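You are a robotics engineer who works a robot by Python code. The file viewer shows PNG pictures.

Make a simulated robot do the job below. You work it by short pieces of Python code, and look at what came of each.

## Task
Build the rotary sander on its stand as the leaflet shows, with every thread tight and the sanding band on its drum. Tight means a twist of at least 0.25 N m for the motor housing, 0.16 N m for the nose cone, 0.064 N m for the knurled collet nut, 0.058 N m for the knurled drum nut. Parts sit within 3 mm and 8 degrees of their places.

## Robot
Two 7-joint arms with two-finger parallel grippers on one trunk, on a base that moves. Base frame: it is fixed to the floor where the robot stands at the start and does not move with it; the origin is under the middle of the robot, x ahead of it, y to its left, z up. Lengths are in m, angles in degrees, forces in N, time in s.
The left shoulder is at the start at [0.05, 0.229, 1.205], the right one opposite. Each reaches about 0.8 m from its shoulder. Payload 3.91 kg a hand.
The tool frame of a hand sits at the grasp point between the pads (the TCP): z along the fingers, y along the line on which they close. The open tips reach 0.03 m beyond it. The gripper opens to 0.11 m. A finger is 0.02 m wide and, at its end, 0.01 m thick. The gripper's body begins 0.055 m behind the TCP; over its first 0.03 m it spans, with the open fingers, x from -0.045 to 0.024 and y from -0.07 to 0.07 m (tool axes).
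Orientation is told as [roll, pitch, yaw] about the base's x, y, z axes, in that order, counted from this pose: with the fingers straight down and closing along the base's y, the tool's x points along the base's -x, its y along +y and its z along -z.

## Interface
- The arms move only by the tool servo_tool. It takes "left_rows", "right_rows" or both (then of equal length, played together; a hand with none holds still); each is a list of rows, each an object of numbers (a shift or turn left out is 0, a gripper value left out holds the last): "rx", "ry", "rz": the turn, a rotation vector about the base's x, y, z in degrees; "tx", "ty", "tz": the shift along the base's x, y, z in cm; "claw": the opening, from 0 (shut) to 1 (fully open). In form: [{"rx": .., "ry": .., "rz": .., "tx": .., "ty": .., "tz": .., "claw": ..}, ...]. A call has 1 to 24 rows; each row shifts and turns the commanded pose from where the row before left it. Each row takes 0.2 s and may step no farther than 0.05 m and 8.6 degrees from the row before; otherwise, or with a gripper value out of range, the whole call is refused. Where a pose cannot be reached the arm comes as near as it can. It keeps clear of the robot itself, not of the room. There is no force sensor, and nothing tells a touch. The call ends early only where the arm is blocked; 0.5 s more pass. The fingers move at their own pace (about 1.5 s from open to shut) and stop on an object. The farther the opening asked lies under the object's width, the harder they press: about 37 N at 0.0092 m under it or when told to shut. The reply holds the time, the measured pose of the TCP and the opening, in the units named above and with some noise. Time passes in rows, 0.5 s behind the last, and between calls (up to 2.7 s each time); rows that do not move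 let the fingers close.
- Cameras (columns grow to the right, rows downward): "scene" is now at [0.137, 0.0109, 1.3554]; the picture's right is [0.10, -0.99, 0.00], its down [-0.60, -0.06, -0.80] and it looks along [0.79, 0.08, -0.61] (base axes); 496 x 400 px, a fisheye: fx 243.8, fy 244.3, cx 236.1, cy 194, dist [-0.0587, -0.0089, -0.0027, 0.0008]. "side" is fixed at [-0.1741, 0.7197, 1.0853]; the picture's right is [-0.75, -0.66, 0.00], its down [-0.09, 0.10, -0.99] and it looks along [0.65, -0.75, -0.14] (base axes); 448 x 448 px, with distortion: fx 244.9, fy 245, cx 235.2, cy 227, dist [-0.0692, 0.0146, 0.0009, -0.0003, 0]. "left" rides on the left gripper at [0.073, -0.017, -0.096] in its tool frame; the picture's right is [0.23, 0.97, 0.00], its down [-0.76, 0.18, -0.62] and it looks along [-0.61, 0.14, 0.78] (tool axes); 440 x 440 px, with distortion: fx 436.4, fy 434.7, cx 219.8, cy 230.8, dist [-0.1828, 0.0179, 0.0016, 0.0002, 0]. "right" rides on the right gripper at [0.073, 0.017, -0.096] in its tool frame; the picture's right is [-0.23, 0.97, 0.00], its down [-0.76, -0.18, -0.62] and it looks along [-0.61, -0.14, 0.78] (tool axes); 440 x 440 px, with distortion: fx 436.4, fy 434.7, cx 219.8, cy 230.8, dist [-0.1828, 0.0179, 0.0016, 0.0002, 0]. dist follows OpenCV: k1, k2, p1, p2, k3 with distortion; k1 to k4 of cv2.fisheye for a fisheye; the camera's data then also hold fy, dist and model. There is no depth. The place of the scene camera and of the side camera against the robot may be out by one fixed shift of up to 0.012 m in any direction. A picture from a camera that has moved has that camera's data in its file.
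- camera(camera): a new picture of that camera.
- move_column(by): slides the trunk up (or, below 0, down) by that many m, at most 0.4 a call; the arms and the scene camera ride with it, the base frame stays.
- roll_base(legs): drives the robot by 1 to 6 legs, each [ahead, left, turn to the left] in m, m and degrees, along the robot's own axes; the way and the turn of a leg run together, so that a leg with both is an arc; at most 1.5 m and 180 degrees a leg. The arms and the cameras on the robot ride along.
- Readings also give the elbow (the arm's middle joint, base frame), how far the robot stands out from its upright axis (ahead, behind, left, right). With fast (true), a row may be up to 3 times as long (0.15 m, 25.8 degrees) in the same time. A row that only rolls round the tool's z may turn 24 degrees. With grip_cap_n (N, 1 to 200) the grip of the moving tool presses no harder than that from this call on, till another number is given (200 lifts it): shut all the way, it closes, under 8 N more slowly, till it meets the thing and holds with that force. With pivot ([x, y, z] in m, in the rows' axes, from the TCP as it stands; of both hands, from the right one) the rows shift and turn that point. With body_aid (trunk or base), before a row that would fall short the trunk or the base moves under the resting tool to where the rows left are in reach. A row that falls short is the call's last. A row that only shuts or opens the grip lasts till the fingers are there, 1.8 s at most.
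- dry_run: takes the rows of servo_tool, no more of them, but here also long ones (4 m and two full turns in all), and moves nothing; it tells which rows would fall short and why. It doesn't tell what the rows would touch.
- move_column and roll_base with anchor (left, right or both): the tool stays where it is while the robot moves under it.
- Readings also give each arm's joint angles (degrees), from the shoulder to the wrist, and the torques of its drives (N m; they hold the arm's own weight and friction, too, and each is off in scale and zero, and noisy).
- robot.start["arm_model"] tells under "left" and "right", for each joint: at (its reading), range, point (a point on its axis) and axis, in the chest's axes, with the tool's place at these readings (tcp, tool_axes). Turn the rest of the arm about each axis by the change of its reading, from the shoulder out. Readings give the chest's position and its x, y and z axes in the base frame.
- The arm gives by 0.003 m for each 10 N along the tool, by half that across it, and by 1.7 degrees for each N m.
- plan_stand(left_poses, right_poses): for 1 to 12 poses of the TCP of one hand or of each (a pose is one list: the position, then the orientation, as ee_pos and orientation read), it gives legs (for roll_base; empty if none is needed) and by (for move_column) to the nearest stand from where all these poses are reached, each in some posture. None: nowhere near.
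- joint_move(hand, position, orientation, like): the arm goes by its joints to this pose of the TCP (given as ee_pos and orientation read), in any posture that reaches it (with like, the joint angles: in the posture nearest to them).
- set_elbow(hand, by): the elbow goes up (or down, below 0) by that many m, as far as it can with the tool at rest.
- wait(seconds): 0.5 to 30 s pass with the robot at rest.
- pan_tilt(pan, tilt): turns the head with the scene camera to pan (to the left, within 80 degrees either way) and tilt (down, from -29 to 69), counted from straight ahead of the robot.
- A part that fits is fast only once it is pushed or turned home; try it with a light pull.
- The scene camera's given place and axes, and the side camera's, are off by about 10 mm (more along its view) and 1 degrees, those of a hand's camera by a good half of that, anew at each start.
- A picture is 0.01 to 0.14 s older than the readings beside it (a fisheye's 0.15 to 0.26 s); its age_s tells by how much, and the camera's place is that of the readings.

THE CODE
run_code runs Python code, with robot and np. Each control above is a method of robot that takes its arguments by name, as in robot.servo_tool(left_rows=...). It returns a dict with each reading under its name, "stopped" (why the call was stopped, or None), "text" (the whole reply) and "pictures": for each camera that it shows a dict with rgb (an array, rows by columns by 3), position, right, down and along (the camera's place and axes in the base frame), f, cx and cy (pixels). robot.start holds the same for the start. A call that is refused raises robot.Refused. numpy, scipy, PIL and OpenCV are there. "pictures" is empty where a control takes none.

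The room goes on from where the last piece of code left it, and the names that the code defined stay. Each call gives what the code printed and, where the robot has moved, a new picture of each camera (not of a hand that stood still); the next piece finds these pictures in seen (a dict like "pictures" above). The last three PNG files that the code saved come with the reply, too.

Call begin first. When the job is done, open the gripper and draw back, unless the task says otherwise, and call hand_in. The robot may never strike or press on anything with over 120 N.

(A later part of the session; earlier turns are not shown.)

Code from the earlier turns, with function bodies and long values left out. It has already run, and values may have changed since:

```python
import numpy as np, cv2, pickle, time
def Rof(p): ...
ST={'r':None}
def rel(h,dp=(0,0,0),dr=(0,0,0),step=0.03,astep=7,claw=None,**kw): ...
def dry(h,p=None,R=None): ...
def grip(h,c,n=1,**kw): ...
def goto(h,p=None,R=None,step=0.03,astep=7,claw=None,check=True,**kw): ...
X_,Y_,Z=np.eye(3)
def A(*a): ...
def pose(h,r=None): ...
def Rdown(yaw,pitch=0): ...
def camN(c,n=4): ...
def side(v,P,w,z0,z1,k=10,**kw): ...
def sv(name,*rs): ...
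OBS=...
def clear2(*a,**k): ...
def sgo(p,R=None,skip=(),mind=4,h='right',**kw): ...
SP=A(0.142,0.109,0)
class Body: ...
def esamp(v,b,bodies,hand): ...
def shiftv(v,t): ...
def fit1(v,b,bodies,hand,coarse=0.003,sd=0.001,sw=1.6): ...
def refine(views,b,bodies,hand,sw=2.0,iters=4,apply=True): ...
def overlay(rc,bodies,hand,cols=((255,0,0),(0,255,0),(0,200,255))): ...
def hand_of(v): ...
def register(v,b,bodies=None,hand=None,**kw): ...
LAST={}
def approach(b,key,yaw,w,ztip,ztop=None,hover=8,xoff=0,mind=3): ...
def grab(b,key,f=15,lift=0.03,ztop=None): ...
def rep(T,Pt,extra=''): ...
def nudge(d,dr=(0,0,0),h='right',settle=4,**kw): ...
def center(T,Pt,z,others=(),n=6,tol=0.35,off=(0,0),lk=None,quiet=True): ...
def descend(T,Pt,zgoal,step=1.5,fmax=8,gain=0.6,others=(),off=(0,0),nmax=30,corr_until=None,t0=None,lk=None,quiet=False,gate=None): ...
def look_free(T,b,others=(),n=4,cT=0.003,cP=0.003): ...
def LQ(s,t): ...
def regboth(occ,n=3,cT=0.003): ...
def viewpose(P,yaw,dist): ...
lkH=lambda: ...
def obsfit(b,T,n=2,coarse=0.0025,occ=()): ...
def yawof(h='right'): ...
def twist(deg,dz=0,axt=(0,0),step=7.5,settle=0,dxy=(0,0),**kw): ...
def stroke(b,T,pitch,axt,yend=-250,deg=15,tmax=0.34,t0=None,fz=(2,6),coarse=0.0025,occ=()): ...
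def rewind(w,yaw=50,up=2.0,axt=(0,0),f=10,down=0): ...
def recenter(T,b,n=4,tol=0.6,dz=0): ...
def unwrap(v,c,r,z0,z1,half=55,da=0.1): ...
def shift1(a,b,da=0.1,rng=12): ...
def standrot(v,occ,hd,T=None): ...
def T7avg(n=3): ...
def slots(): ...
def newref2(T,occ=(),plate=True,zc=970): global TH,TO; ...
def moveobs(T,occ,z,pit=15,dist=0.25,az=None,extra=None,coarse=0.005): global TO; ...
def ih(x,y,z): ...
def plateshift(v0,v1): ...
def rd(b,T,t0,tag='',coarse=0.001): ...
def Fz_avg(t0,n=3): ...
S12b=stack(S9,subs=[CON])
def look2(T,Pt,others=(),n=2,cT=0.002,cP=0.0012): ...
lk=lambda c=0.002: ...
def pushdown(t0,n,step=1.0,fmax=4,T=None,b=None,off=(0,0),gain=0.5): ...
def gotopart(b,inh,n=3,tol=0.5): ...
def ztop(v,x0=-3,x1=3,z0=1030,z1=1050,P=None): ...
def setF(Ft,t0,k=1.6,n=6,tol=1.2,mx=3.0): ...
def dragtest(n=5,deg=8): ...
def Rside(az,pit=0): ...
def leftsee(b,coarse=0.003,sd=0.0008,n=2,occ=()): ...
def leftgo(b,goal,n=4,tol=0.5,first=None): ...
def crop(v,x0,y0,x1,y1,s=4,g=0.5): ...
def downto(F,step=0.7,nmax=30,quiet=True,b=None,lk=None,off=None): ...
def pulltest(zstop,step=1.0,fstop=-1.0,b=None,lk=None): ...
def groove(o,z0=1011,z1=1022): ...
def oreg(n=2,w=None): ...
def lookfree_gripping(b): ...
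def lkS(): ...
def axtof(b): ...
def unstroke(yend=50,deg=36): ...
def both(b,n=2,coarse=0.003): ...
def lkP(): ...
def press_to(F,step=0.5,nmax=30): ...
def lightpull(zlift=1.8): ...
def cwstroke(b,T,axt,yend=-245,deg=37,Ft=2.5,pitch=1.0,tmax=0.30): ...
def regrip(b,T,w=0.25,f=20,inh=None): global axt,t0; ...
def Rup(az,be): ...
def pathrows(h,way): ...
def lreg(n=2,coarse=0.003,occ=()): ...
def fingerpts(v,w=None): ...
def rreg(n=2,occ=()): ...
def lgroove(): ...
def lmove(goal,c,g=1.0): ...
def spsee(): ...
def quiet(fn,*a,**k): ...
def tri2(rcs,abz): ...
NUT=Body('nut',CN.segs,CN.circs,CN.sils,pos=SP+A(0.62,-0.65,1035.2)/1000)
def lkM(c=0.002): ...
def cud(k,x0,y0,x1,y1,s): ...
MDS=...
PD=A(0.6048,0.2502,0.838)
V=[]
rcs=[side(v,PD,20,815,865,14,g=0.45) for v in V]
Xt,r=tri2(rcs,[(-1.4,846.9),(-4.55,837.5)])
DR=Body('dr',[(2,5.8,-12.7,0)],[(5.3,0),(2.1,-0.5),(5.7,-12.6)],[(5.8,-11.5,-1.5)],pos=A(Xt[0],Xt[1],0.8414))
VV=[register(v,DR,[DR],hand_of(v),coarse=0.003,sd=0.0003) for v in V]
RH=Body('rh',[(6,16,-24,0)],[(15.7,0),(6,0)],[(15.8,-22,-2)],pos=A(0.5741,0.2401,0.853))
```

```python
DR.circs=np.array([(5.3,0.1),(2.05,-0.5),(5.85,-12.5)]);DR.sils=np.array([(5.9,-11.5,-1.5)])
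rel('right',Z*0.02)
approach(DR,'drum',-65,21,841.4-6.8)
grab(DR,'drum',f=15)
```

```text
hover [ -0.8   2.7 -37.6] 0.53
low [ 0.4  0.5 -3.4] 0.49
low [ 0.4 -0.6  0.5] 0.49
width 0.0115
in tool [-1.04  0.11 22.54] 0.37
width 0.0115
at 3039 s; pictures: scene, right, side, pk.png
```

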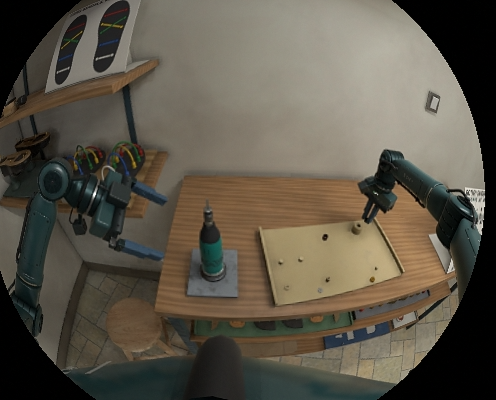

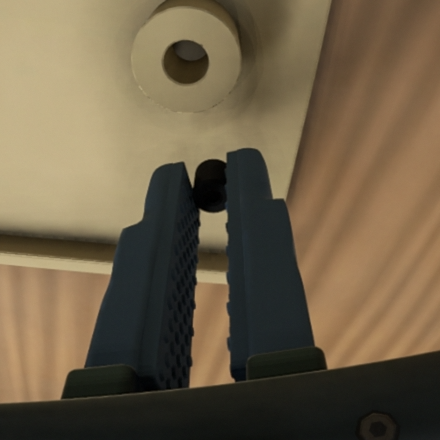

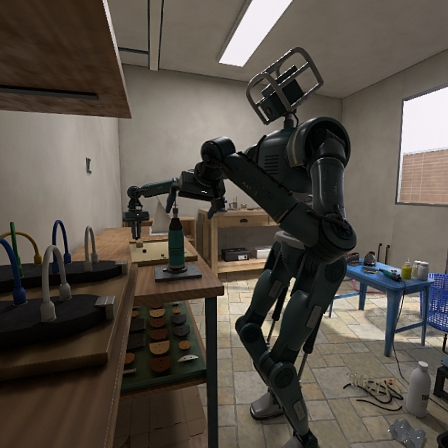

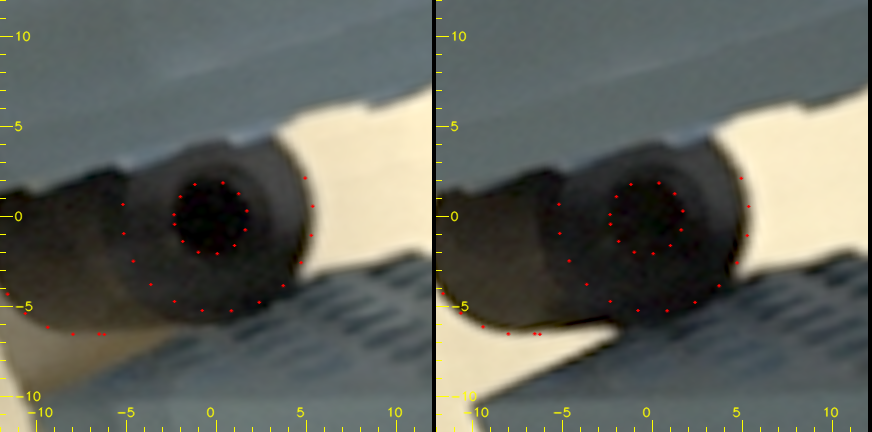

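```python
rel('right',Z*0.06,step=0.02)
goto('right',A(0.45,0.19,1.05),Rdown(-20),step=0.025)
goto('right',A(0.28,0.13,1.14),Rdown(30),step=0.025)
goto('right',A(0.1405,0.1105,1.135),Rdown(50),step=0.02)
goto('right',A(0.1405,0.1105,1.116),Rdown(50),step=0.006)
DR.pos=pose('right')[0]-Z*0.0225
NUT.pos=SP+A(-0.1,-0.6,1035.2)/1000
moveobs(S12b,[NUT,MDS,DR],1060,pit=3,dist=0.215)
OBSL3=pose('left')
TG=Body('tg',[(0,6.95,1006,1018.4),(0,8.5,1018.4,1035.2),(0,1.35,1035.2,1043.5),(0,7.7,1043.5,1045.1),(0,1.75,1045.1,1068.1)],
   [(8.47,1018.44),(7.64,1034.9),(7.6,1045.05),(7.7,1043.5)],[(8.55,1019.2,1032),(6.95,1007,1014),(1.35,1036,1042.5),(1.75,1046,1067)],pos=SP+A(-0.00014,-0.00063,0))
def look3(Pt,T=None,n=2,cT=0.002,cP=0.0012,cG=0.0012,newhand=False,both_=False):
    T=T or TG
    o,h=regboth([Pt,T],n=n,cT=cT);bodies=[S12b,T,Pt];hd=LAST['hd'];sh=[]
    t,rms,q1,H=fit1(o,T,bodies,hd,coarse=cG,sd=0.0002);o=shiftv(o,-t);sh.append(t)
    t,rms,q2,H=fit1(h,T,bodies,hd,coarse=cG,sd=0.0002);h=shiftv(h,-t);sh.append(t)
    hd=hand_of(h);Pt.pos=h['position']+Rof(h)@Pt.inhand
    c=Pt.pos+Z*np.mean(np.r_[Pt.circs[:,1],Pt.sils[:,1:].ravel()])/1000;th=np.zeros(3);qh=0
    if newhand: th,rms,qh,H=fit1(h,Pt,bodies,hd,coarse=cP,sd=0.0003)
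    t,rms,q,H=fit1(o,Pt,bodies,hd,coarse=cP,sd=0.0003)
    if not np.isfinite(rms) or q<0.12: t=np.zeros(3);q=0
    a=c-h['position'];a/=np.linalg.norm(a);b=c-o['position'];b/=np.linalg.norm(b)
    Ma=np.eye(3)-np.outer(a,a)+0.03*np.outer(a,a);Mb=(np.eye(3)-np.outer(b,b))*2
    D=np.linalg.solve(Ma+Mb,Mb@t+Ma@th);Pt.pos=Pt.pos+D;Pt.slip=D*1000;Pt.res=round(float(np.linalg.norm((np.eye(3)-np.outer(a,a))@(D-th)))*1000,2);Pt.q=[round(q,2),round(qh,2),round(q1,2),round(q2,2)]
    if newhand: Pt.inhand=Rof(h).T@(Pt.pos-h['position'])
    LAST.update(o=o,h=h,hd=hd,bodies=bodies,sh=np.round(np.array(sh)*1000,2))
def view3(name,z0,z1,Pt,w=16,k=13,g=0.55,ov=True):
    rs=[side(LAST[x],TG.pos,w,z0,z1,k,g=g) for x in'oh']
    if ov:
        for r in rs:
            for b,c in((TG,(255,0,0)),(Pt,(0,255,0))):
                P,I,u,n=esamp(r.v,b,LAST['bodies'],LAST['hd']);r.dots((P+b.pos)[::2],c,1)
    sv(name,*rs)
look3(DR,n=4,cT=0.004,cP=0.002,newhand=True);rep(TG,DR,str(LAST['sh']))
view3('a.png',1030,1100,DR)
```

```text
(array([-0.63,  1.47, -0.82]), 0.25, 0.44)
251
d=(-0.52,+0.40) z=1091.16 res=0.15 q=[0.73, 0.44, 0.74, 0.31] reg=0.81,1.0 sl=(0.2,-0.1,0.7) [[-0.06  0.15 -0.  ]
 [-0.05 -0.11 -0.04]]
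at 3049 s; pictures: scene, right, left, side, a.png
```

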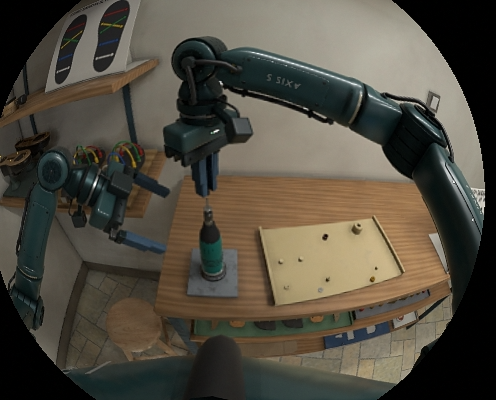

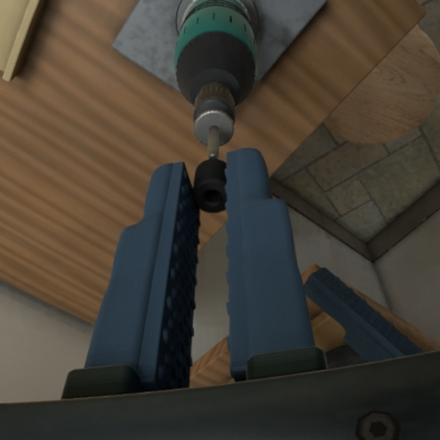

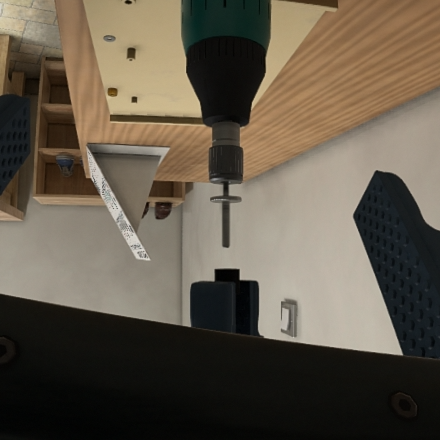

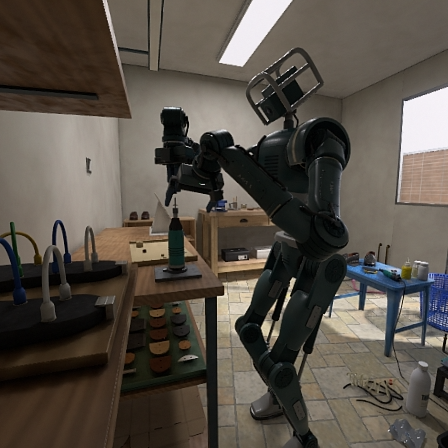

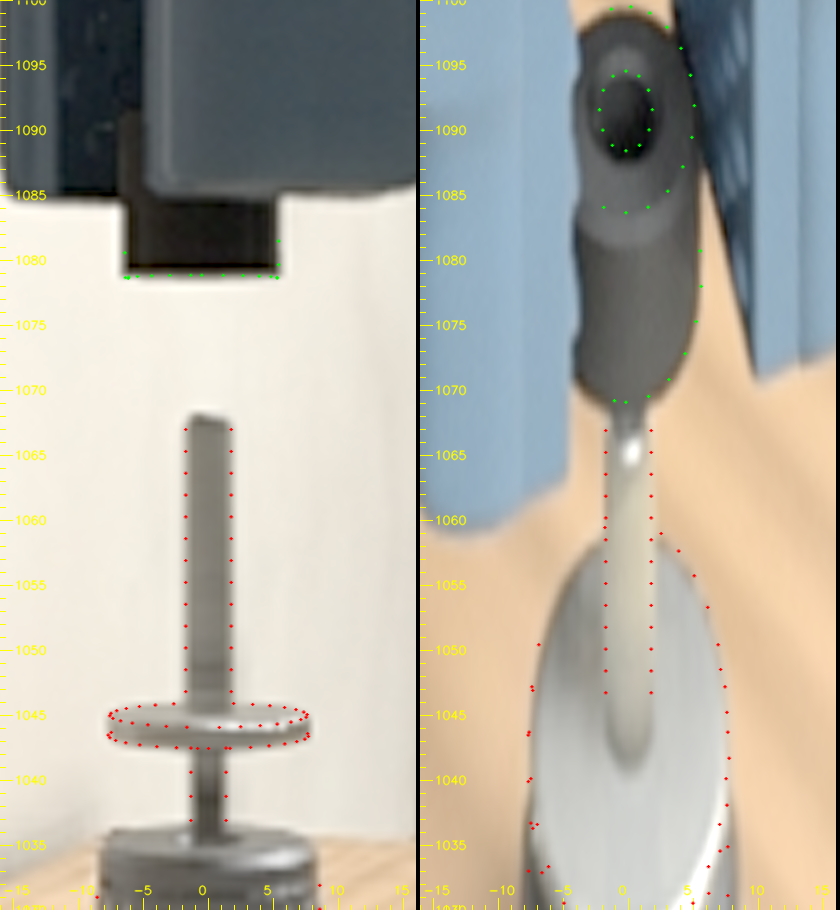

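```python
def lkD(c=0.002): look3(DR,n=2,cT=c)
center(TG,DR,1082.5,tol=0.4,lk=lkD)
why=descend(TG,DR,1055,step=1.3,fmax=3,gain=0.35,lk=lkD,gate=(1079.5,1082,0.6),nmax=36,corr_until=1077);t0=LAST['t0']
print(LAST['sh']);view3('a.png',1025,1080,DR)
```

```text
d=(+0.53,+0.01) z=1082.64 res=0.17 q=[0.87, 0, 0.72, 0.33] reg=0.83,0.99 sl=(0.0,-0.1,-0.1) centred in 5
d=(+0.60,-0.01) z=1081.62 res=0.16 q=[0.87, 0, 0.73, 0.33] reg=0.84,0.99 sl=(-0.1,0.1,-0.5) F=[-0. -0. -0.] lag=0.3
d=(-0.27,+0.00) z=1081.61 res=0.12 q=[0.81, 0, 0.73, 0.31] reg=0.83,0.99 sl=(-0.0,0.0,-0.3) F=[-0.1  0.   0.4] lag=0.2
d=(-0.36,-0.01) z=1080.13 res=0.13 q=[0.82, 0, 0.73, 0.3] reg=0.86,0.99 sl=(0.1,-0.2,0.2) F=[ 0.2 -0.   0.2] lag=0.0
d=(-0.13,-0.04) z=1079.16 res=0.07 q=[0.83, 0, 0.71, 0.3] reg=0.84,0.99 sl=(0.1,-0.1,0.1) F=[-0.  -0.4  0.1] lag=0.4
d=(-0.12,-0.05) z=1077.08 res=0.05 q=[0.75, 0, 0.7, 0.31] reg=0.86,0.99 sl=(0.2,-0.2,0.4) F=[ 0.1  0.1 -0.1] lag=0.0
d=(-0.22,-0.04) z=1076.04 res=0.12 q=[0.8, 0, 0.7, 0.31] reg=0.85,0.99 sl=(-0.1,0.1,-0.3) F=[-0.3 -0.1 -0. ] lag=0.3
d=(-0.13,-0.38) z=1075.13 res=0.07 q=[0.76, 0, 0.64, 0.32] reg=0.87,0.99 sl=(0.1,-0.1,0.1) F=[-0.2  0.2  0.3] lag=0.6
d=(+0.22,-0.48) z=1073.65 res=0.19 q=[0.73, 0, 0.67, 0.31] reg=0.84,0.99 sl=(-0.0,-0.1,-0.3) F=[ 0.5  0.3 -0.2] lag=0.4
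d=(+0.39,-0.45) z=1072.67 res=0.15 q=[0.71, 0, 0.66, 0.32] reg=0.85,0.99 sl=(-0.1,0.0,-0.4) F=[-0.2 -0.4  0.2] lag=0.7
d=(-0.11,-0.40) z=1071.65 res=0.08 q=[0.8, 0, 0.64, 0.28] reg=0.87,0.99 sl=(0.0,-0.1,0.0) F=[ 0.4 -0.1 -0.3] lag=0.9
d=(+0.14,-0.34) z=1068.55 res=0.16 q=[0.68, 0, 0.65, 0.33] reg=0.87,0.99 sl=(-0.2,0.4,-0.3) F=[ 0.  -0.  -0.3] lag=0.0
d=(+0.09,-0.01) z=1067.45 res=0.29 q=[0.7, 0, 0.67, 0.35] reg=0.86,0.99 sl=(-0.2,0.4,-0.2) F=[1.  0.3 0.1] lag=0.2
d=(+0.27,-0.14) z=1066.47 res=0.21 q=[0.76, 0, 0.66, 0.34] reg=0.87,0.99 sl=(0.0,0.1,0.3) F=[-0.3  0.4  0.1] lag=0.5
d=(+0.25,-0.10) z=1065.43 res=0.23 q=[0.69, 0, 0.65, 0.34] reg=0.87,0.99 sl=(-0.2,0.5,-0.4) F=[ 0.1  0.1 -0.1] lag=0.7
d=(+0.23,-0.03) z=1064.05 res=0.26 q=[0.69, 0, 0.65, 0.34] reg=0.86,0.99 sl=(-0.2,0.4,-0.3) F=[ 0.2  0.1 -0.1] lag=0.6
d=(+0.20,-0.08) z=1063.00 res=0.26 q=[0.72, 0, 0.65, 0.31] reg=0.86,0.99 sl=(-0.2,0.5,-0.3) F=[ 0.  -0.4  0.1] lag=0.8
d=(-0.05,-0.08) z=1061.58 res=0.4 q=[0.69, 0, 0.65, 0.3] reg=0.89,0.99 sl=(-0.1,0.4,0.0) F=[ 0.9 -0.4 -0.2] lag=0.6
d=(-0.05,-0.04) z=1059.61 res=0.36 q=[0.62, 0, 0.64, 0.32] reg=0.92,0.99 sl=(-0.2,0.5,-0.2) F=[-0.2  0.4 -0.2] lag=0.0
d=(+0.12,+0.14) z=1058.38 res=0.18 q=[0.51, 0, 0.62, 0.32] reg=0.9,0.99 sl=(-0.3,0.5,-0.6) F=[0.  0.2 0.1] lag=0.1
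d=(+0.02,+0.23) z=1057.55 res=0.16 q=[0.66, 0, 0.64, 0.31] reg=0.92,0.98 sl=(-0.3,0.6,-0.8) F=[1.1 0.6 1.9] lag=0.5
d=(+0.00,+0.13) z=1057.53 res=0.13 q=[0.67, 0, 0.69, 0.33] reg=0.92,0.97 sl=(-0.3,0.5,-0.6) F=[ 1.7 -0.1  5.5] lag=1.8
contact
[[-0.11  0.58  0.12]
 [ 0.4   0.6   0.19]]
at 3080 s; pictures: scene, right, side, a.png
```

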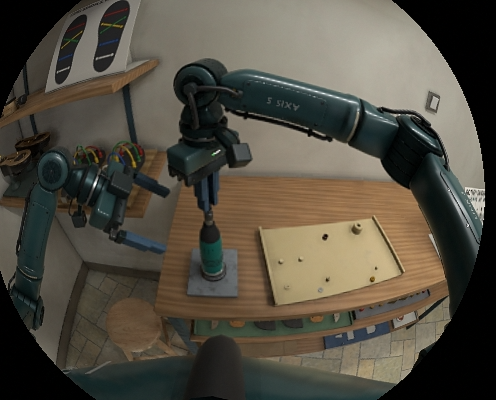

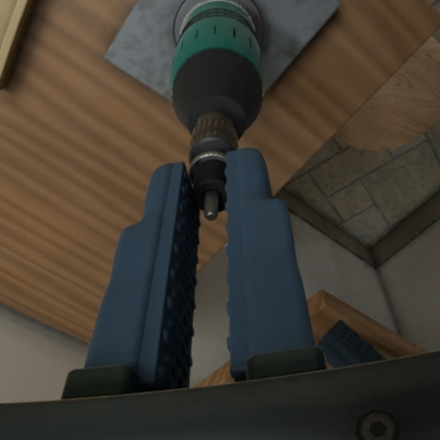

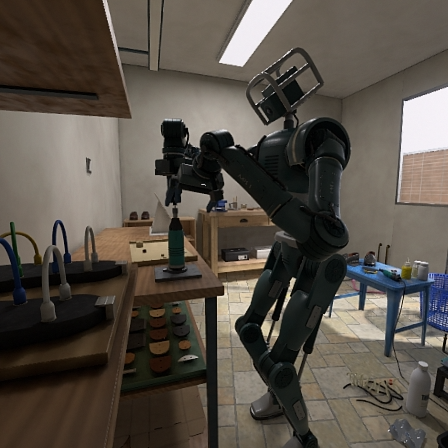

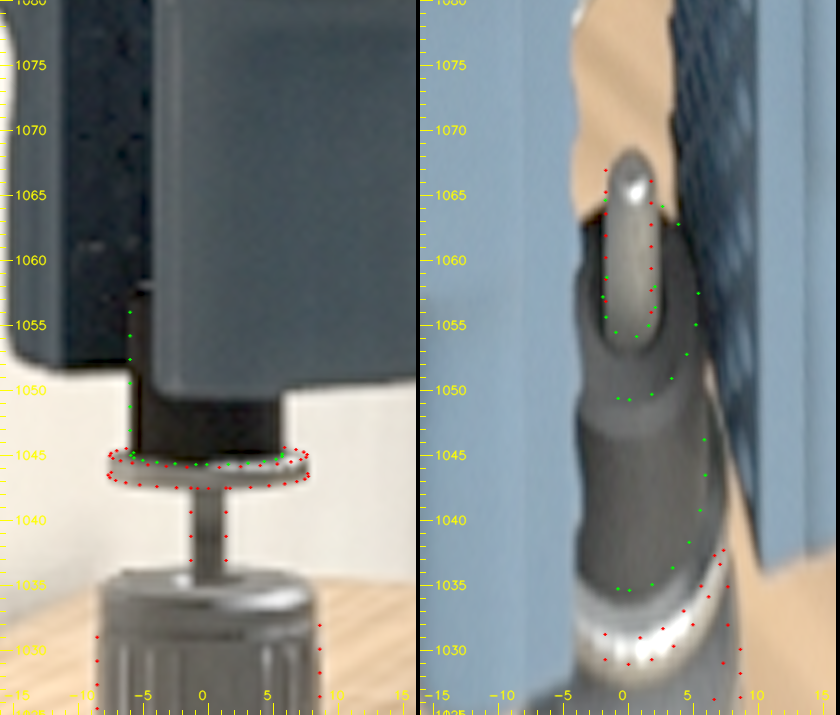

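```python
def pullw(Pt,lift=2.0,nmax=18):
    out=[];z0=None
    for i in range(nmax):
        nudge(Z*0.0007);f=Fz_avg(t0,2);o=oreg(1);t,rms,q,H=fit1(o,TG,[S12b,TG,Pt],(*pose('right'),ST['r']['right_gripper_width']),coarse=0.003,sd=0.0002)
        z=pose('right')[0][2]*1000;z0=z if z0 is None else z0
        out.append((round(float(f[2]),1),round(float(z-z0),1),round(float(t[2]*1000),1)))
        if z-z0>lift or f[2]<-4: break
    print('(F, hand dz, spindle dz)',out);LAST['o2']=o
print(press_to(6.5,0.5));pullw(DR,2.2)
sv('a.png',side(LAST['o2'],SP,16,1000,1070,13))
```

```text
7.0
(F, hand dz, spindle dz) [(6.8, 0.0, -0.1), (5.5, 0.0, -0.1), (5.1, 0.0, -0.1), (5.3, 0.0, -0.1), (3.7, 0.6, -0.0), (2.1, 0.6, -0.0), (0.2, -0.2, 0.0), (-0.0, 0.9, -0.1), (-0.0, 2.3, -0.1)]
at 3103 s; pictures: scene, side, a.png
```

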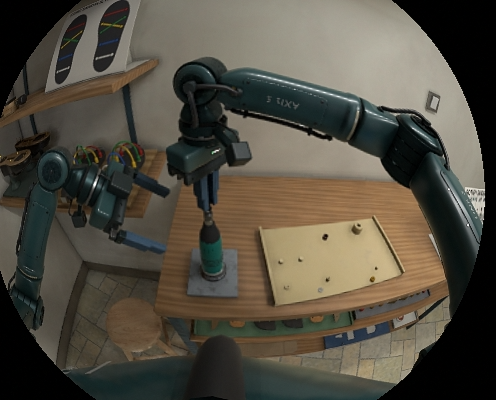

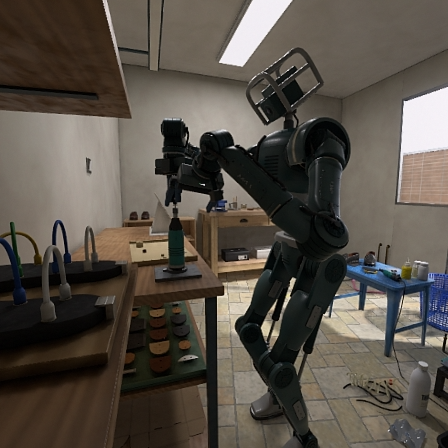

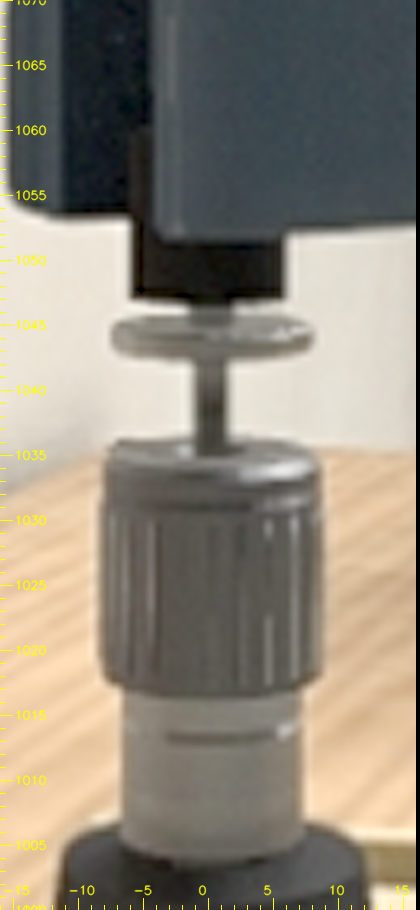

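```python
grip('right',0.0,grip_cap_n=30)
print(press_to(12.5,0.9));pullw(DR,2.2,nmax=24)
sv('a.png',side(LAST['o2'],SP,16,1000,1070,13))
```

```text
13.3
(F, hand dz, spindle dz) [(11.5, 0.0, 0.0), (11.6, 0.0, 0.0), (11.5, 0.0, 0.0), (10.0, 0.0, -0.0), (8.4, 0.0, -0.0), (6.8, -2.2, 0.0), (5.1, -2.2, -0.0), (5.2, -2.2, -0.0), (3.5, -1.2, 0.1), (3.4, -1.2, 0.1), (2.2, -1.2, 0.1), (0.1, -1.1, 0.1), (0.3, 1.0, -0.0), (0.2, 0.8, 0.0), (0.2, 1.7, 0.0), (0.2, 1.7, 0.0), (-0.3, 1.7, 0.0), (0.2, 3.5, 0.0)]
at 3150 s; pictures: scene, side, a.png
```

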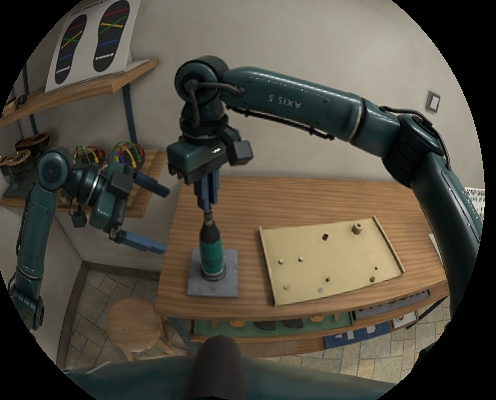

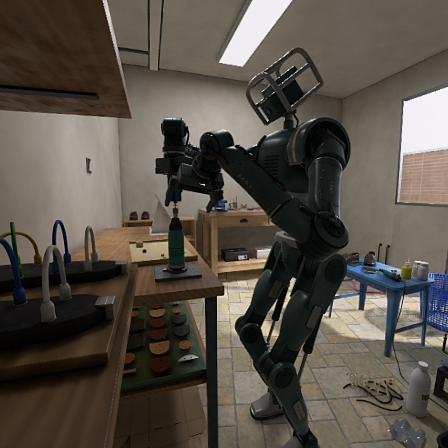

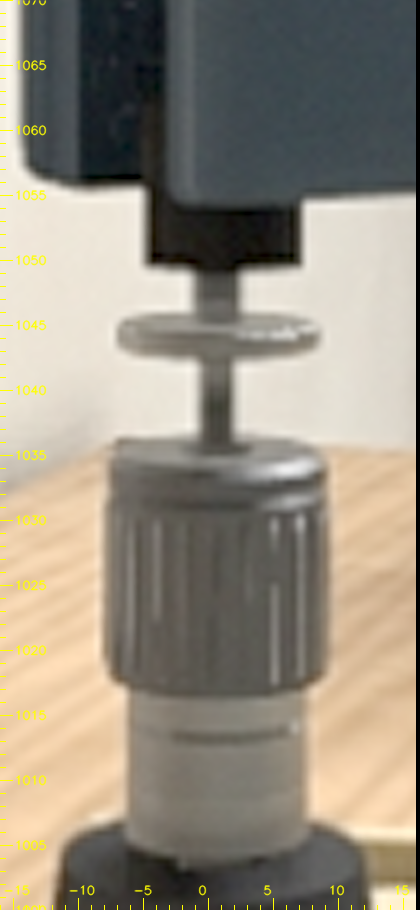

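```python
print(press_to(2.5,0.8));nudge(Z*0.0008)
grip('right',0.25);rel('right',Z*0.025,step=0.005)
o,h=regboth([Body('x',DR.segs,DR.circs,DR.sils,pos=A(0,0,0)),TG],n=3,cT=0.003)
DRS=Body('drs',DR.segs,DR.circs,DR.sils,pos=TG.pos+Z*1.0577)
look_free(S12b,DRS,others=[TG]);print((DRS.pos-SP)*1000)
sv('b.png',overlay(side(LAST['o'],SP,16,1025,1075,14),[DRS],LAST['hd']),overlay(side(LAST['h'],SP,16,1025,1075,14),[DRS],LAST['hd']))
rel('right',Z*0.02,step=0.01,claw=0.6)
goto('right',A(0.30,0.15,1.12),Rdown(10),step=0.025)
goto('right',A(0.42,0.19,1.0),Rdown(0),step=0.025)
PB=A(0.455,0.216,0.837);V=[]
for yaw in (0,-100):
    p,R=viewpose(PB,yaw,0.18);print(dry('right',p,R)[:100])
    sgo(p+Z*0.03,R,step=0.025);sgo(p,R,step=0.015);V.append(camN('right',4))
rcs=[side(v,PB,20,812,862,14,g=0.45) for v in V];sv('a.png',*rcs)
```

```text
3.9
d=(-0.25,-0.69) z=1057.69 res=0.49 q=[0.43, 0.5] reg=0.85,0.99 sl=(0.0,0.0,0.0) 
[  -0.2541   -0.6855 1057.6906]
every row is in reach
every row is in reach
at 3177 s; pictures: scene, right, side, b.png, a.png
```

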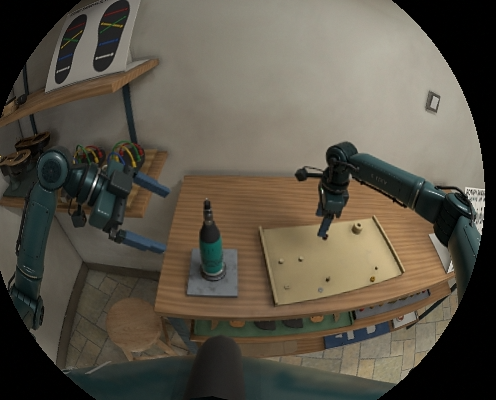

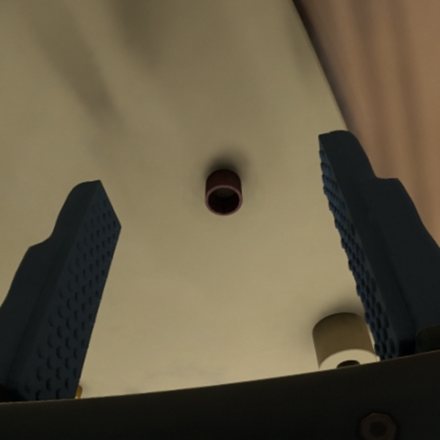

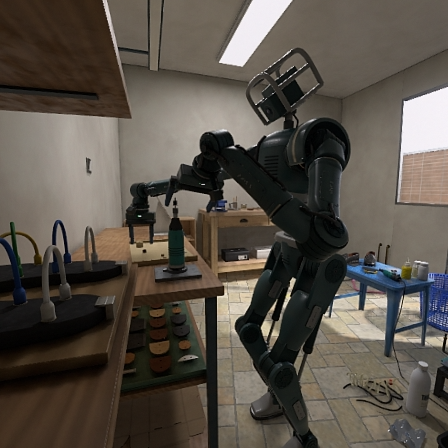

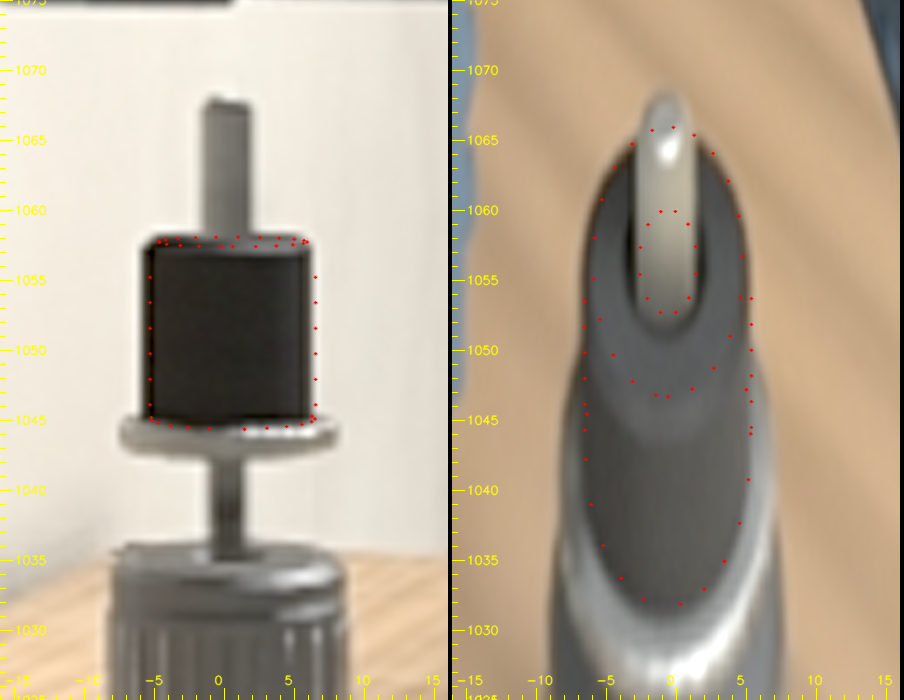

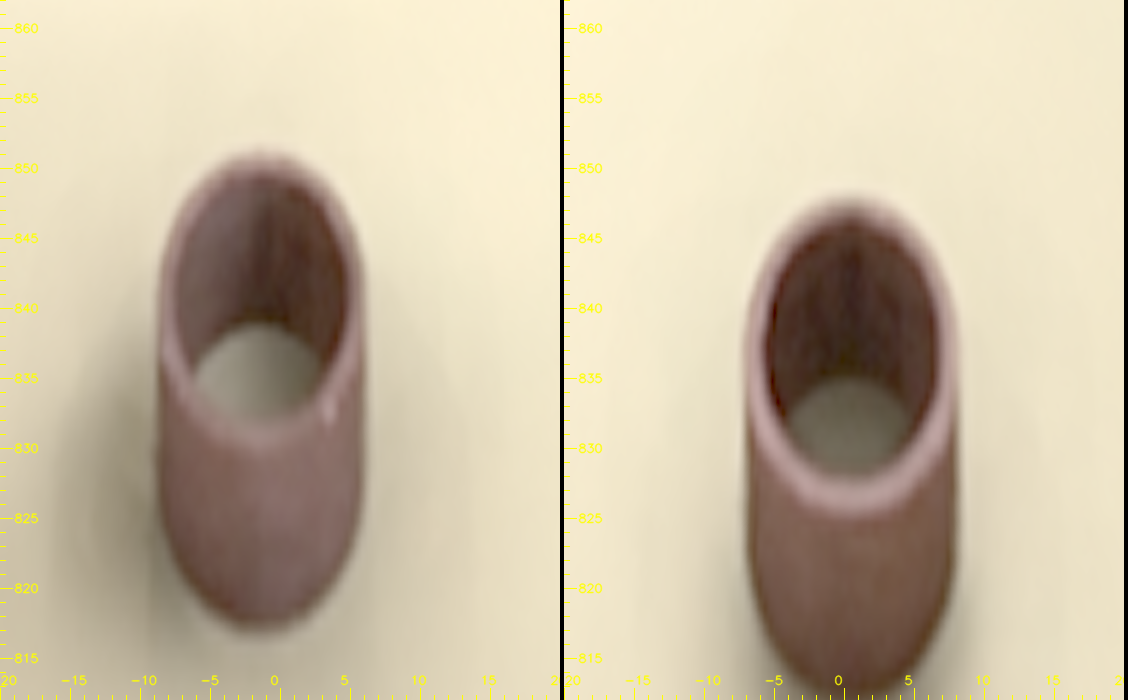

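```python
Xt,r=tri2(rcs,[(-1.25,841.3),(0.7,837.5)]);print(Xt*1000,r)
BD=Body('bd',[(6.2,7.45,-12.6,0)],[(7.35,-0.1),(6.2,-0.1),(7.4,-12.5)],[(7.45,-11.5,-1.5)],pos=A(Xt[0],Xt[1],0.8413))
VV=[register(v,BD,[BD],hand_of(v),coarse=0.003,sd=0.0003) for v in V];print([v['reg'] for v in VV])
refine(VV,BD,[BD],None,sw=1.3)
sv('a.png',*[overlay(side(v,BD.pos,12,812,855,16,g=0.45),[BD],None) for v in VV])
OBS['band']=[(BD.pos[0],BD.pos[1],0.008,0.842)]
rel('right',Z*0.02)
approach(BD,'band',-20,25,841.3-6.8)
grab(BD,'band',f=10)
```

```text
[453.3778 216.3358 840.6578] [0.58, 0.58]
[(array([ 0.29, -0.06,  0.13]), 0.21, 0.63), (array([-0.73,  0.07, -0.3 ]), 0.21, 0.67)]
bd circs [[7.44, -0.2], [6.27, 0.1], [7.52, -12.17]] sils [[7.5, -11.5, -1.5]] q [np.float64(0.71), np.float64(0.74), np.float64(0.88), np.float64(0.91)]
hover [ -0.6   0.8 -38.7] 0.56
low [-0.2 -0.6 -3.8] 0.53
low [ 0.1 -0.3  0.9] 0.42
low [ 0.7  0.9 -0.4] 0.36
width 0.0149
in tool [-1.7  -0.34 23.76] 0.4
width 0.0149
at 3185 s; pictures: scene, right, side, a.png, pk.png
```

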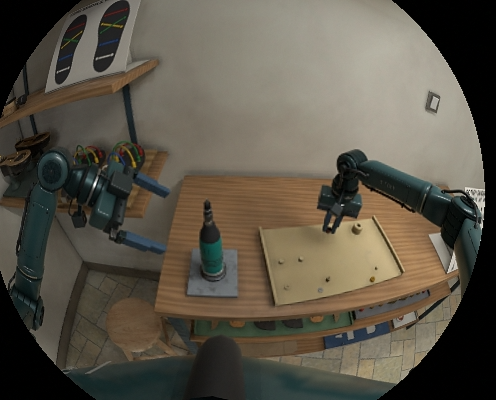

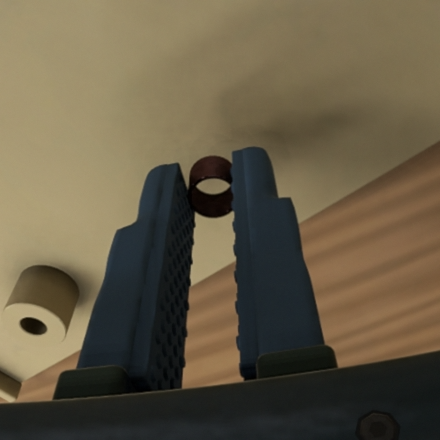

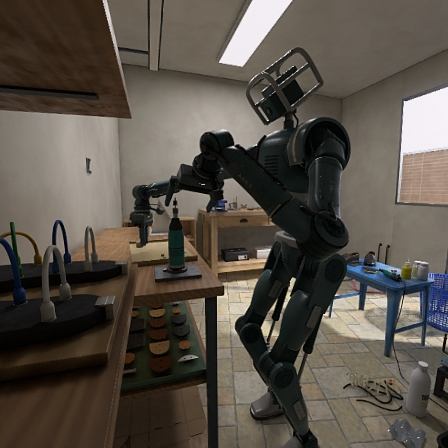

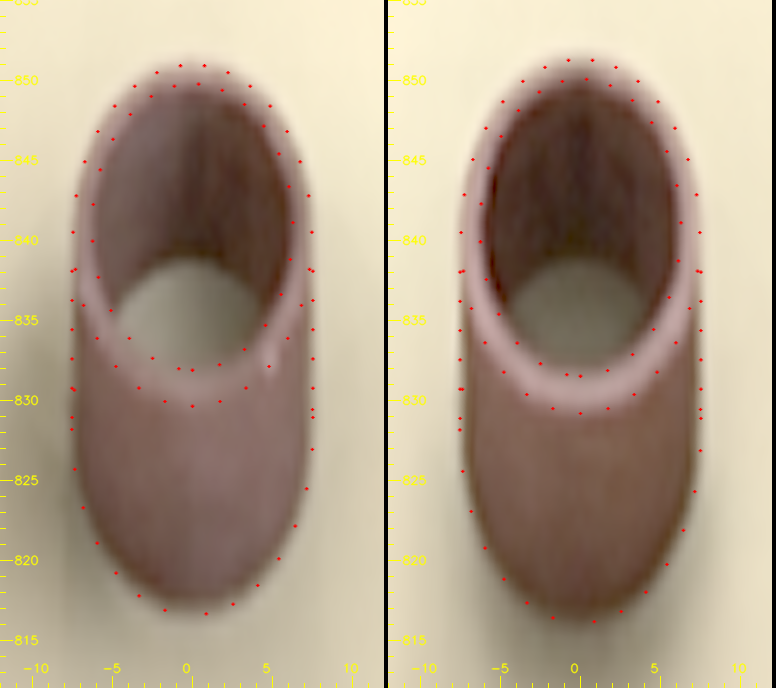

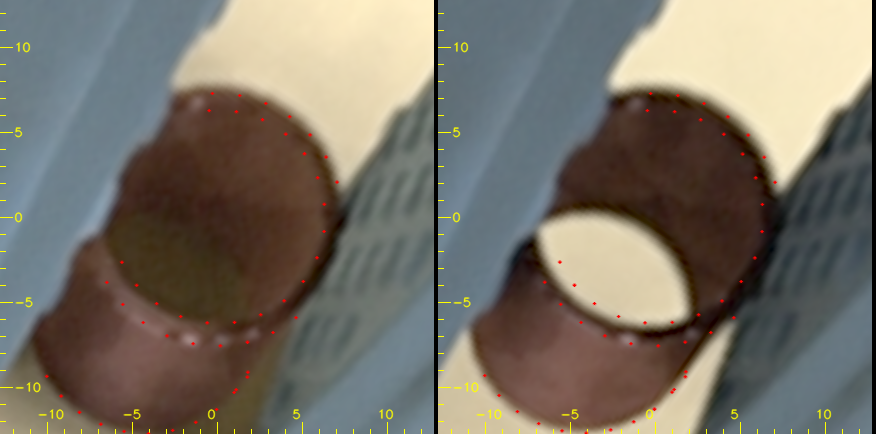

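```python
BD.circs=np.array([(7.44,-0.2),(6.25,0.0),(7.5,-12.3),(6.2,-12.3)])
rel('right',Z*0.06,step=0.02)
goto('right',A(0.38,0.17,1.05),Rdown(0),step=0.025)
goto('right',A(0.26,0.13,1.14),Rdown(30),step=0.025)
goto('right',A(0.1415,0.110,1.13),Rdown(50),step=0.02)
goto('right',A(0.1415,0.110,1.110),Rdown(50),step=0.006)
TG1=TG
TG=Body('tg2',TG1.segs+[(0,5.9,1045.1,1057.7)],[(8.47,1018.44),(7.64,1034.9),(7.7,1043.5),(5.3,1057.75),(5.85,1045.2)],[(8.55,1019.2,1032),(1.35,1036,1042.5),(5.95,1046,1056.5),(1.75,1058.5,1067)],pos=SP+A(-0.00025,-0.0005,0))
look3(BD,n=4,cT=0.004,cP=0.002,newhand=True);rep(TG,BD,str(LAST['sh']))
look3(BD,n=4,cT=0.002,cP=0.001,newhand=True);rep(TG,BD,str(LAST['sh']))
view3('a.png',1030,1098,BD)
```

```text
d=(+0.37,+0.30) z=1088.06 res=0.19 q=[0.6, 0.32, 0.66, 0.32] reg=0.81,0.97 sl=(0.2,-0.4,1.3) [[-0.09  0.17 -0.14]
 [-0.18 -0.31 -0.07]]
d=(+0.28,+0.24) z=1088.06 res=0.24 q=[0.6, 0.38, 0.66, 0.31] reg=0.81,0.97 sl=(-0.2,0.0,-0.2) [[-0.08  0.17 -0.14]
 [-0.22 -0.27 -0.03]]
at 3193 s; pictures: scene, right, side, a.png
```

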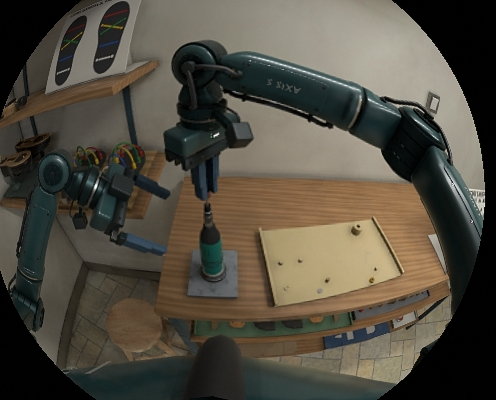

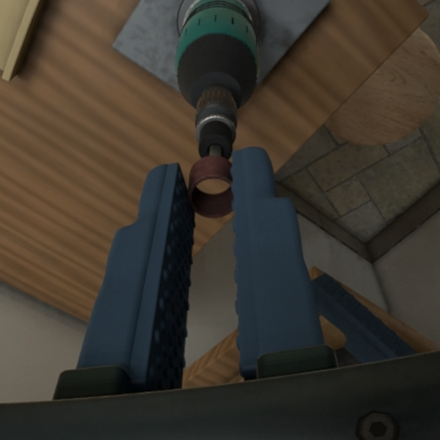

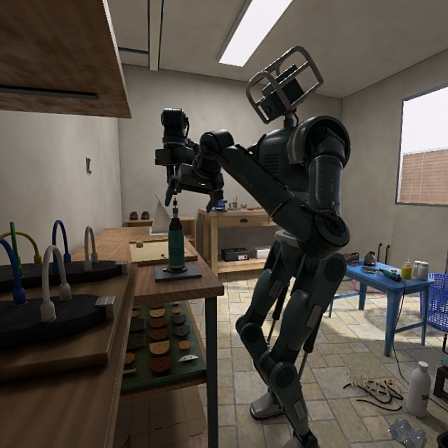

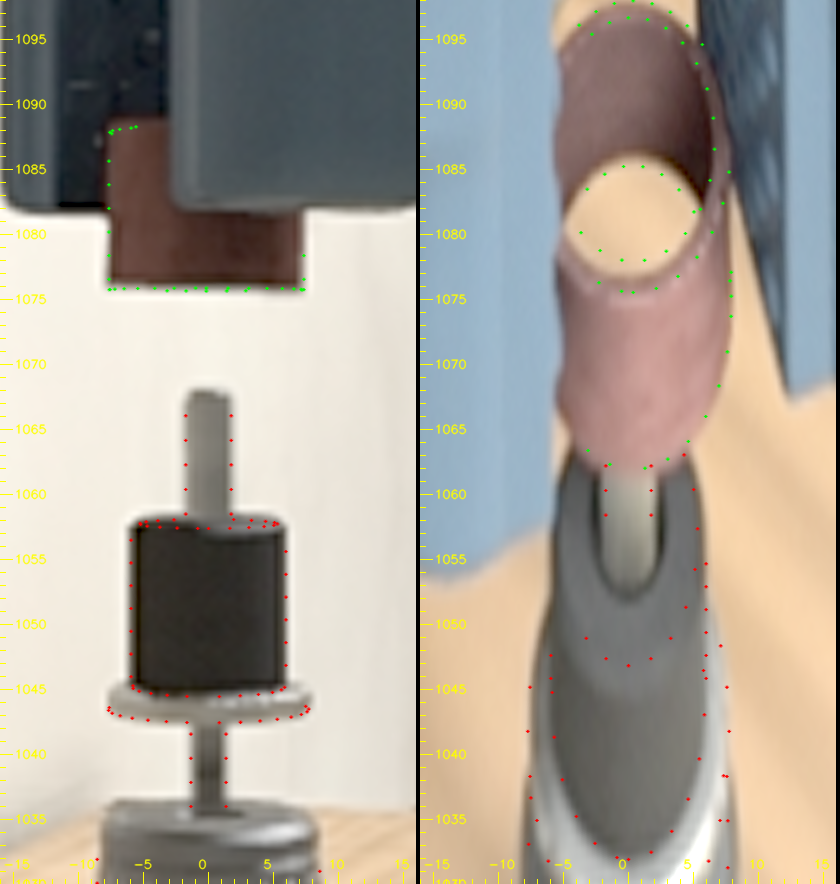

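```python
def lkB(c=0.002): look3(BD,n=2,cT=c)
nudge(A(0,0,1079/1000)-BD.pos*[0,0,1]+(TG.pos-BD.pos)*[1,1,0]);lkB(0.003);rep(TG,BD)
center(TG,BD,1072.3,tol=0.4,lk=lkB)
why=descend(TG,BD,1055,step=1.1,fmax=2.5,gain=0.35,lk=lkB,gate=(1069,1071.8,0.55),nmax=36,corr_until=1066);t0=LAST['t0']
print(LAST['sh']);view3('a.png',1025,1080,BD)
```

```text
d=(-0.11,+0.60) z=1078.39 res=0.07 q=[0.53, 0, 0.68, 0.34] reg=0.86,0.97 sl=(-0.0,0.1,0.0) 
d=(-0.20,+0.64) z=1072.29 res=0.01 q=[0.44, 0, 0.67, 0.36] reg=0.87,0.97 sl=(0.1,-0.1,0.3) centred in 5
d=(-0.26,+0.63) z=1071.01 res=0.02 q=[0.47, 0, 0.7, 0.31] reg=0.87,0.97 sl=(-0.1,0.1,-0.3) F=[-0. -0. -0.] lag=0.0
d=(-1.29,-0.39) z=1072.46 res=0.08 q=[0.46, 0, 0.67, 0.35] reg=0.88,0.97 sl=(0.0,0.0,0.2) F=[ 1.  -0.2  0.1] lag=1.4
d=(-0.47,+0.58) z=1070.29 res=0.02 q=[0.37, 0, 0.73, 0.36] reg=0.87,0.97 sl=(-0.0,0.0,-0.1) F=[ 0.1 -0.1  0.2] lag=0.2
d=(-0.46,+0.63) z=1070.05 res=0.04 q=[0.5, 0, 0.72, 0.29] reg=0.87,0.97 sl=(-0.1,0.1,-0.1) F=[ 1.1 -0.1  0. ] lag=0.0
d=(+0.37,+0.56) z=1069.94 res=0.08 q=[0.46, 0, 0.73, 0.35] reg=0.87,0.97 sl=(-0.1,0.2,-0.1) F=[0.9 0.2 0.4] lag=0.0
d=(+0.32,-0.47) z=1069.97 res=0.06 q=[0.5, 0, 0.73, 0.33] reg=0.86,0.97 sl=(-0.1,0.2,-0.2) F=[ 0.3 -0.2  0.4] lag=0.0
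d=(+0.32,-0.46) z=1069.94 res=0.05 q=[0.51, 0, 0.73, 0.33] reg=0.84,0.97 sl=(-0.1,0.2,-0.2) F=[ 0.6 -0.   0.4] lag=0.0
d=(+0.30,-0.47) z=1069.96 res=0.06 q=[0.49, 0, 0.73, 0.33] reg=0.85,0.97 sl=(-0.1,0.1,-0.2) F=[0.3 0.1 0.2] lag=0.0
d=(+0.56,+0.50) z=1069.93 res=0.1 q=[0.44, 0, 0.77, 0.34] reg=0.88,0.97 sl=(0.1,-0.0,0.3) F=[ 0.9 -0.2  0.4] lag=0.0
d=(+0.61,-0.29) z=1070.01 res=0.08 q=[0.5, 0, 0.71, 0.32] reg=0.85,0.97 sl=(-0.1,0.1,-0.1) F=[ 0.4 -0.4  0.2] lag=0.1
d=(-0.41,-0.33) z=1070.04 res=0.03 q=[0.5, 0, 0.72, 0.32] reg=0.87,0.97 sl=(-0.1,0.1,-0.2) F=[ 0.3 -0.1  0.6] lag=0.1
d=(-0.51,-0.26) z=1068.65 res=0.08 q=[0.48, 0, 0.72, 0.34] reg=0.88,0.97 sl=(-0.1,0.1,-0.4) F=[ 0.6 -0.4 -0.1] lag=0.0
d=(-0.55,-0.27) z=1067.61 res=0.11 q=[0.42, 0, 0.71, 0.33] reg=0.88,0.97 sl=(-0.1,0.1,-0.4) F=[0.1 0.1 0.3] lag=0.1
d=(-0.39,-0.30) z=1067.18 res=0.14 q=[0.45, 0, 0.7, 0.33] reg=0.86,0.97 sl=(-0.1,0.2,-0.1) F=[0.3 0.  0.3] lag=0.7
d=(-0.33,+0.57) z=1064.56 res=0.02 q=[0.47, 0, 0.71, 0.32] reg=0.88,0.97 sl=(-0.1,0.2,-0.4) F=[-0.   0.1  0.4] lag=0.0
d=(-0.33,+0.59) z=1064.58 res=0.01 q=[0.45, 0, 0.69, 0.32] reg=0.87,0.97 sl=(-0.1,0.2,-0.3) F=[ 1.3 -0.7 -0.1] lag=1.1
d=(-0.30,+0.63) z=1063.24 res=0.05 q=[0.44, 0, 0.7, 0.33] reg=0.88,0.97 sl=(-0.0,0.0,0.0) F=[0.4 0.5 0.1] lag=0.8
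d=(-0.27,+0.64) z=1062.26 res=0.04 q=[0.48, 0, 0.71, 0.33] reg=0.89,0.97 sl=(-0.0,0.1,-0.1) F=[0.3 0.  0.5] lag=0.8
d=(-0.33,+0.65) z=1061.30 res=0.0 q=[0.48, 0, 0.71, 0.31] reg=0.89,0.97 sl=(-0.0,0.0,-0.1) F=[ 0.3 -0.2  0.5] lag=0.9
d=(+0.47,+0.85) z=1060.13 res=0.02 q=[0.6, 0, 0.63, 0.33] reg=0.84,0.96 sl=(0.2,-0.2,0.4) F=[0.8 0.3 0.3] lag=0.7
d=(+0.69,+0.77) z=1058.83 res=0.1 q=[0.53, 0, 0.67, 0.26] reg=0.86,0.97 sl=(0.1,-0.0,0.3) F=[1.5 0.2 0.2] lag=0.4
d=(+0.36,+0.59) z=1057.64 res=0.27 q=[0.54, 0, 0.71, 0.28] reg=0.89,0.97 sl=(-0.1,0.3,0.1) F=[ 1.5 -0.3  0.9] lag=0.3
d=(+0.42,+0.61) z=1057.67 res=0.29 q=[0.51, 0, 0.73, 0.32] reg=0.9,0.96 sl=(-0.1,0.3,0.0) F=[0.8 0.1 2.6] lag=1.4
contact
[[-0.06  0.22 -0.14]
 [ 0.1   0.28  0.09]]
at 3226 s; pictures: scene, right, side, a.png
```

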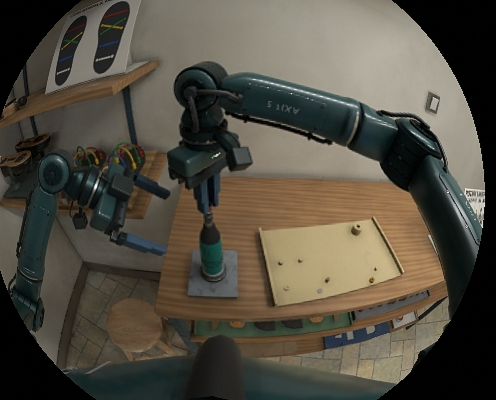

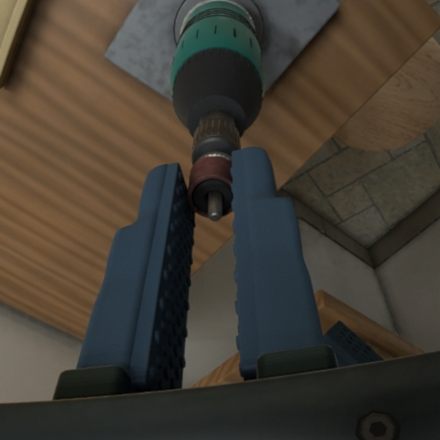

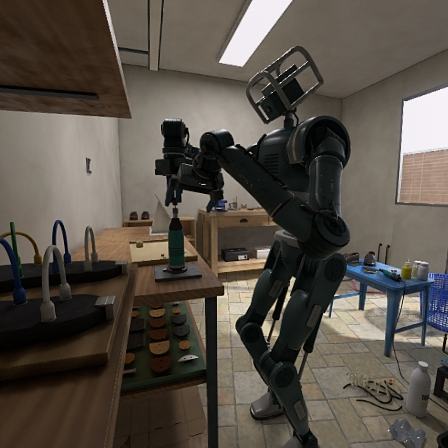

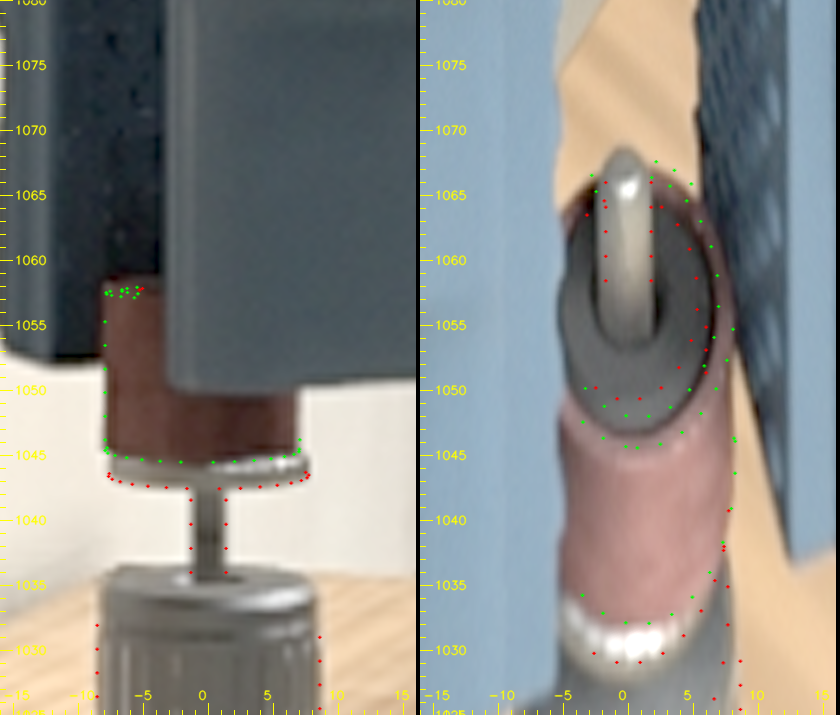

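```python
grip('right',0.0,grip_cap_n=22)
print(press_to(8.5,0.8));hA=camN('right',3);pullw(BD,3.0,nmax=24);hB=camN('right',3)
sv('a.png',side(LAST['o2'],SP,16,1020,1075,13),crop(hA,165,130,265,250,6),crop(hB,165,130,265,250,6))
```

```text
9.1
(F, hand dz, spindle dz) [(7.3, 0.0, -0.1), (5.6, 0.0, -0.1), (4.2, 0.0, -0.1), (2.7, 1.1, -0.1), (2.6, 1.1, -0.0), (0.4, 1.1, 0.0), (0.3, 1.1, -0.0), (0.5, 0.2, 0.0), (0.5, 1.6, -0.0), (0.2, 2.8, -0.1), (0.5, 3.5, -0.0)]
at 3253 s; pictures: scene, right, side, a.png
```

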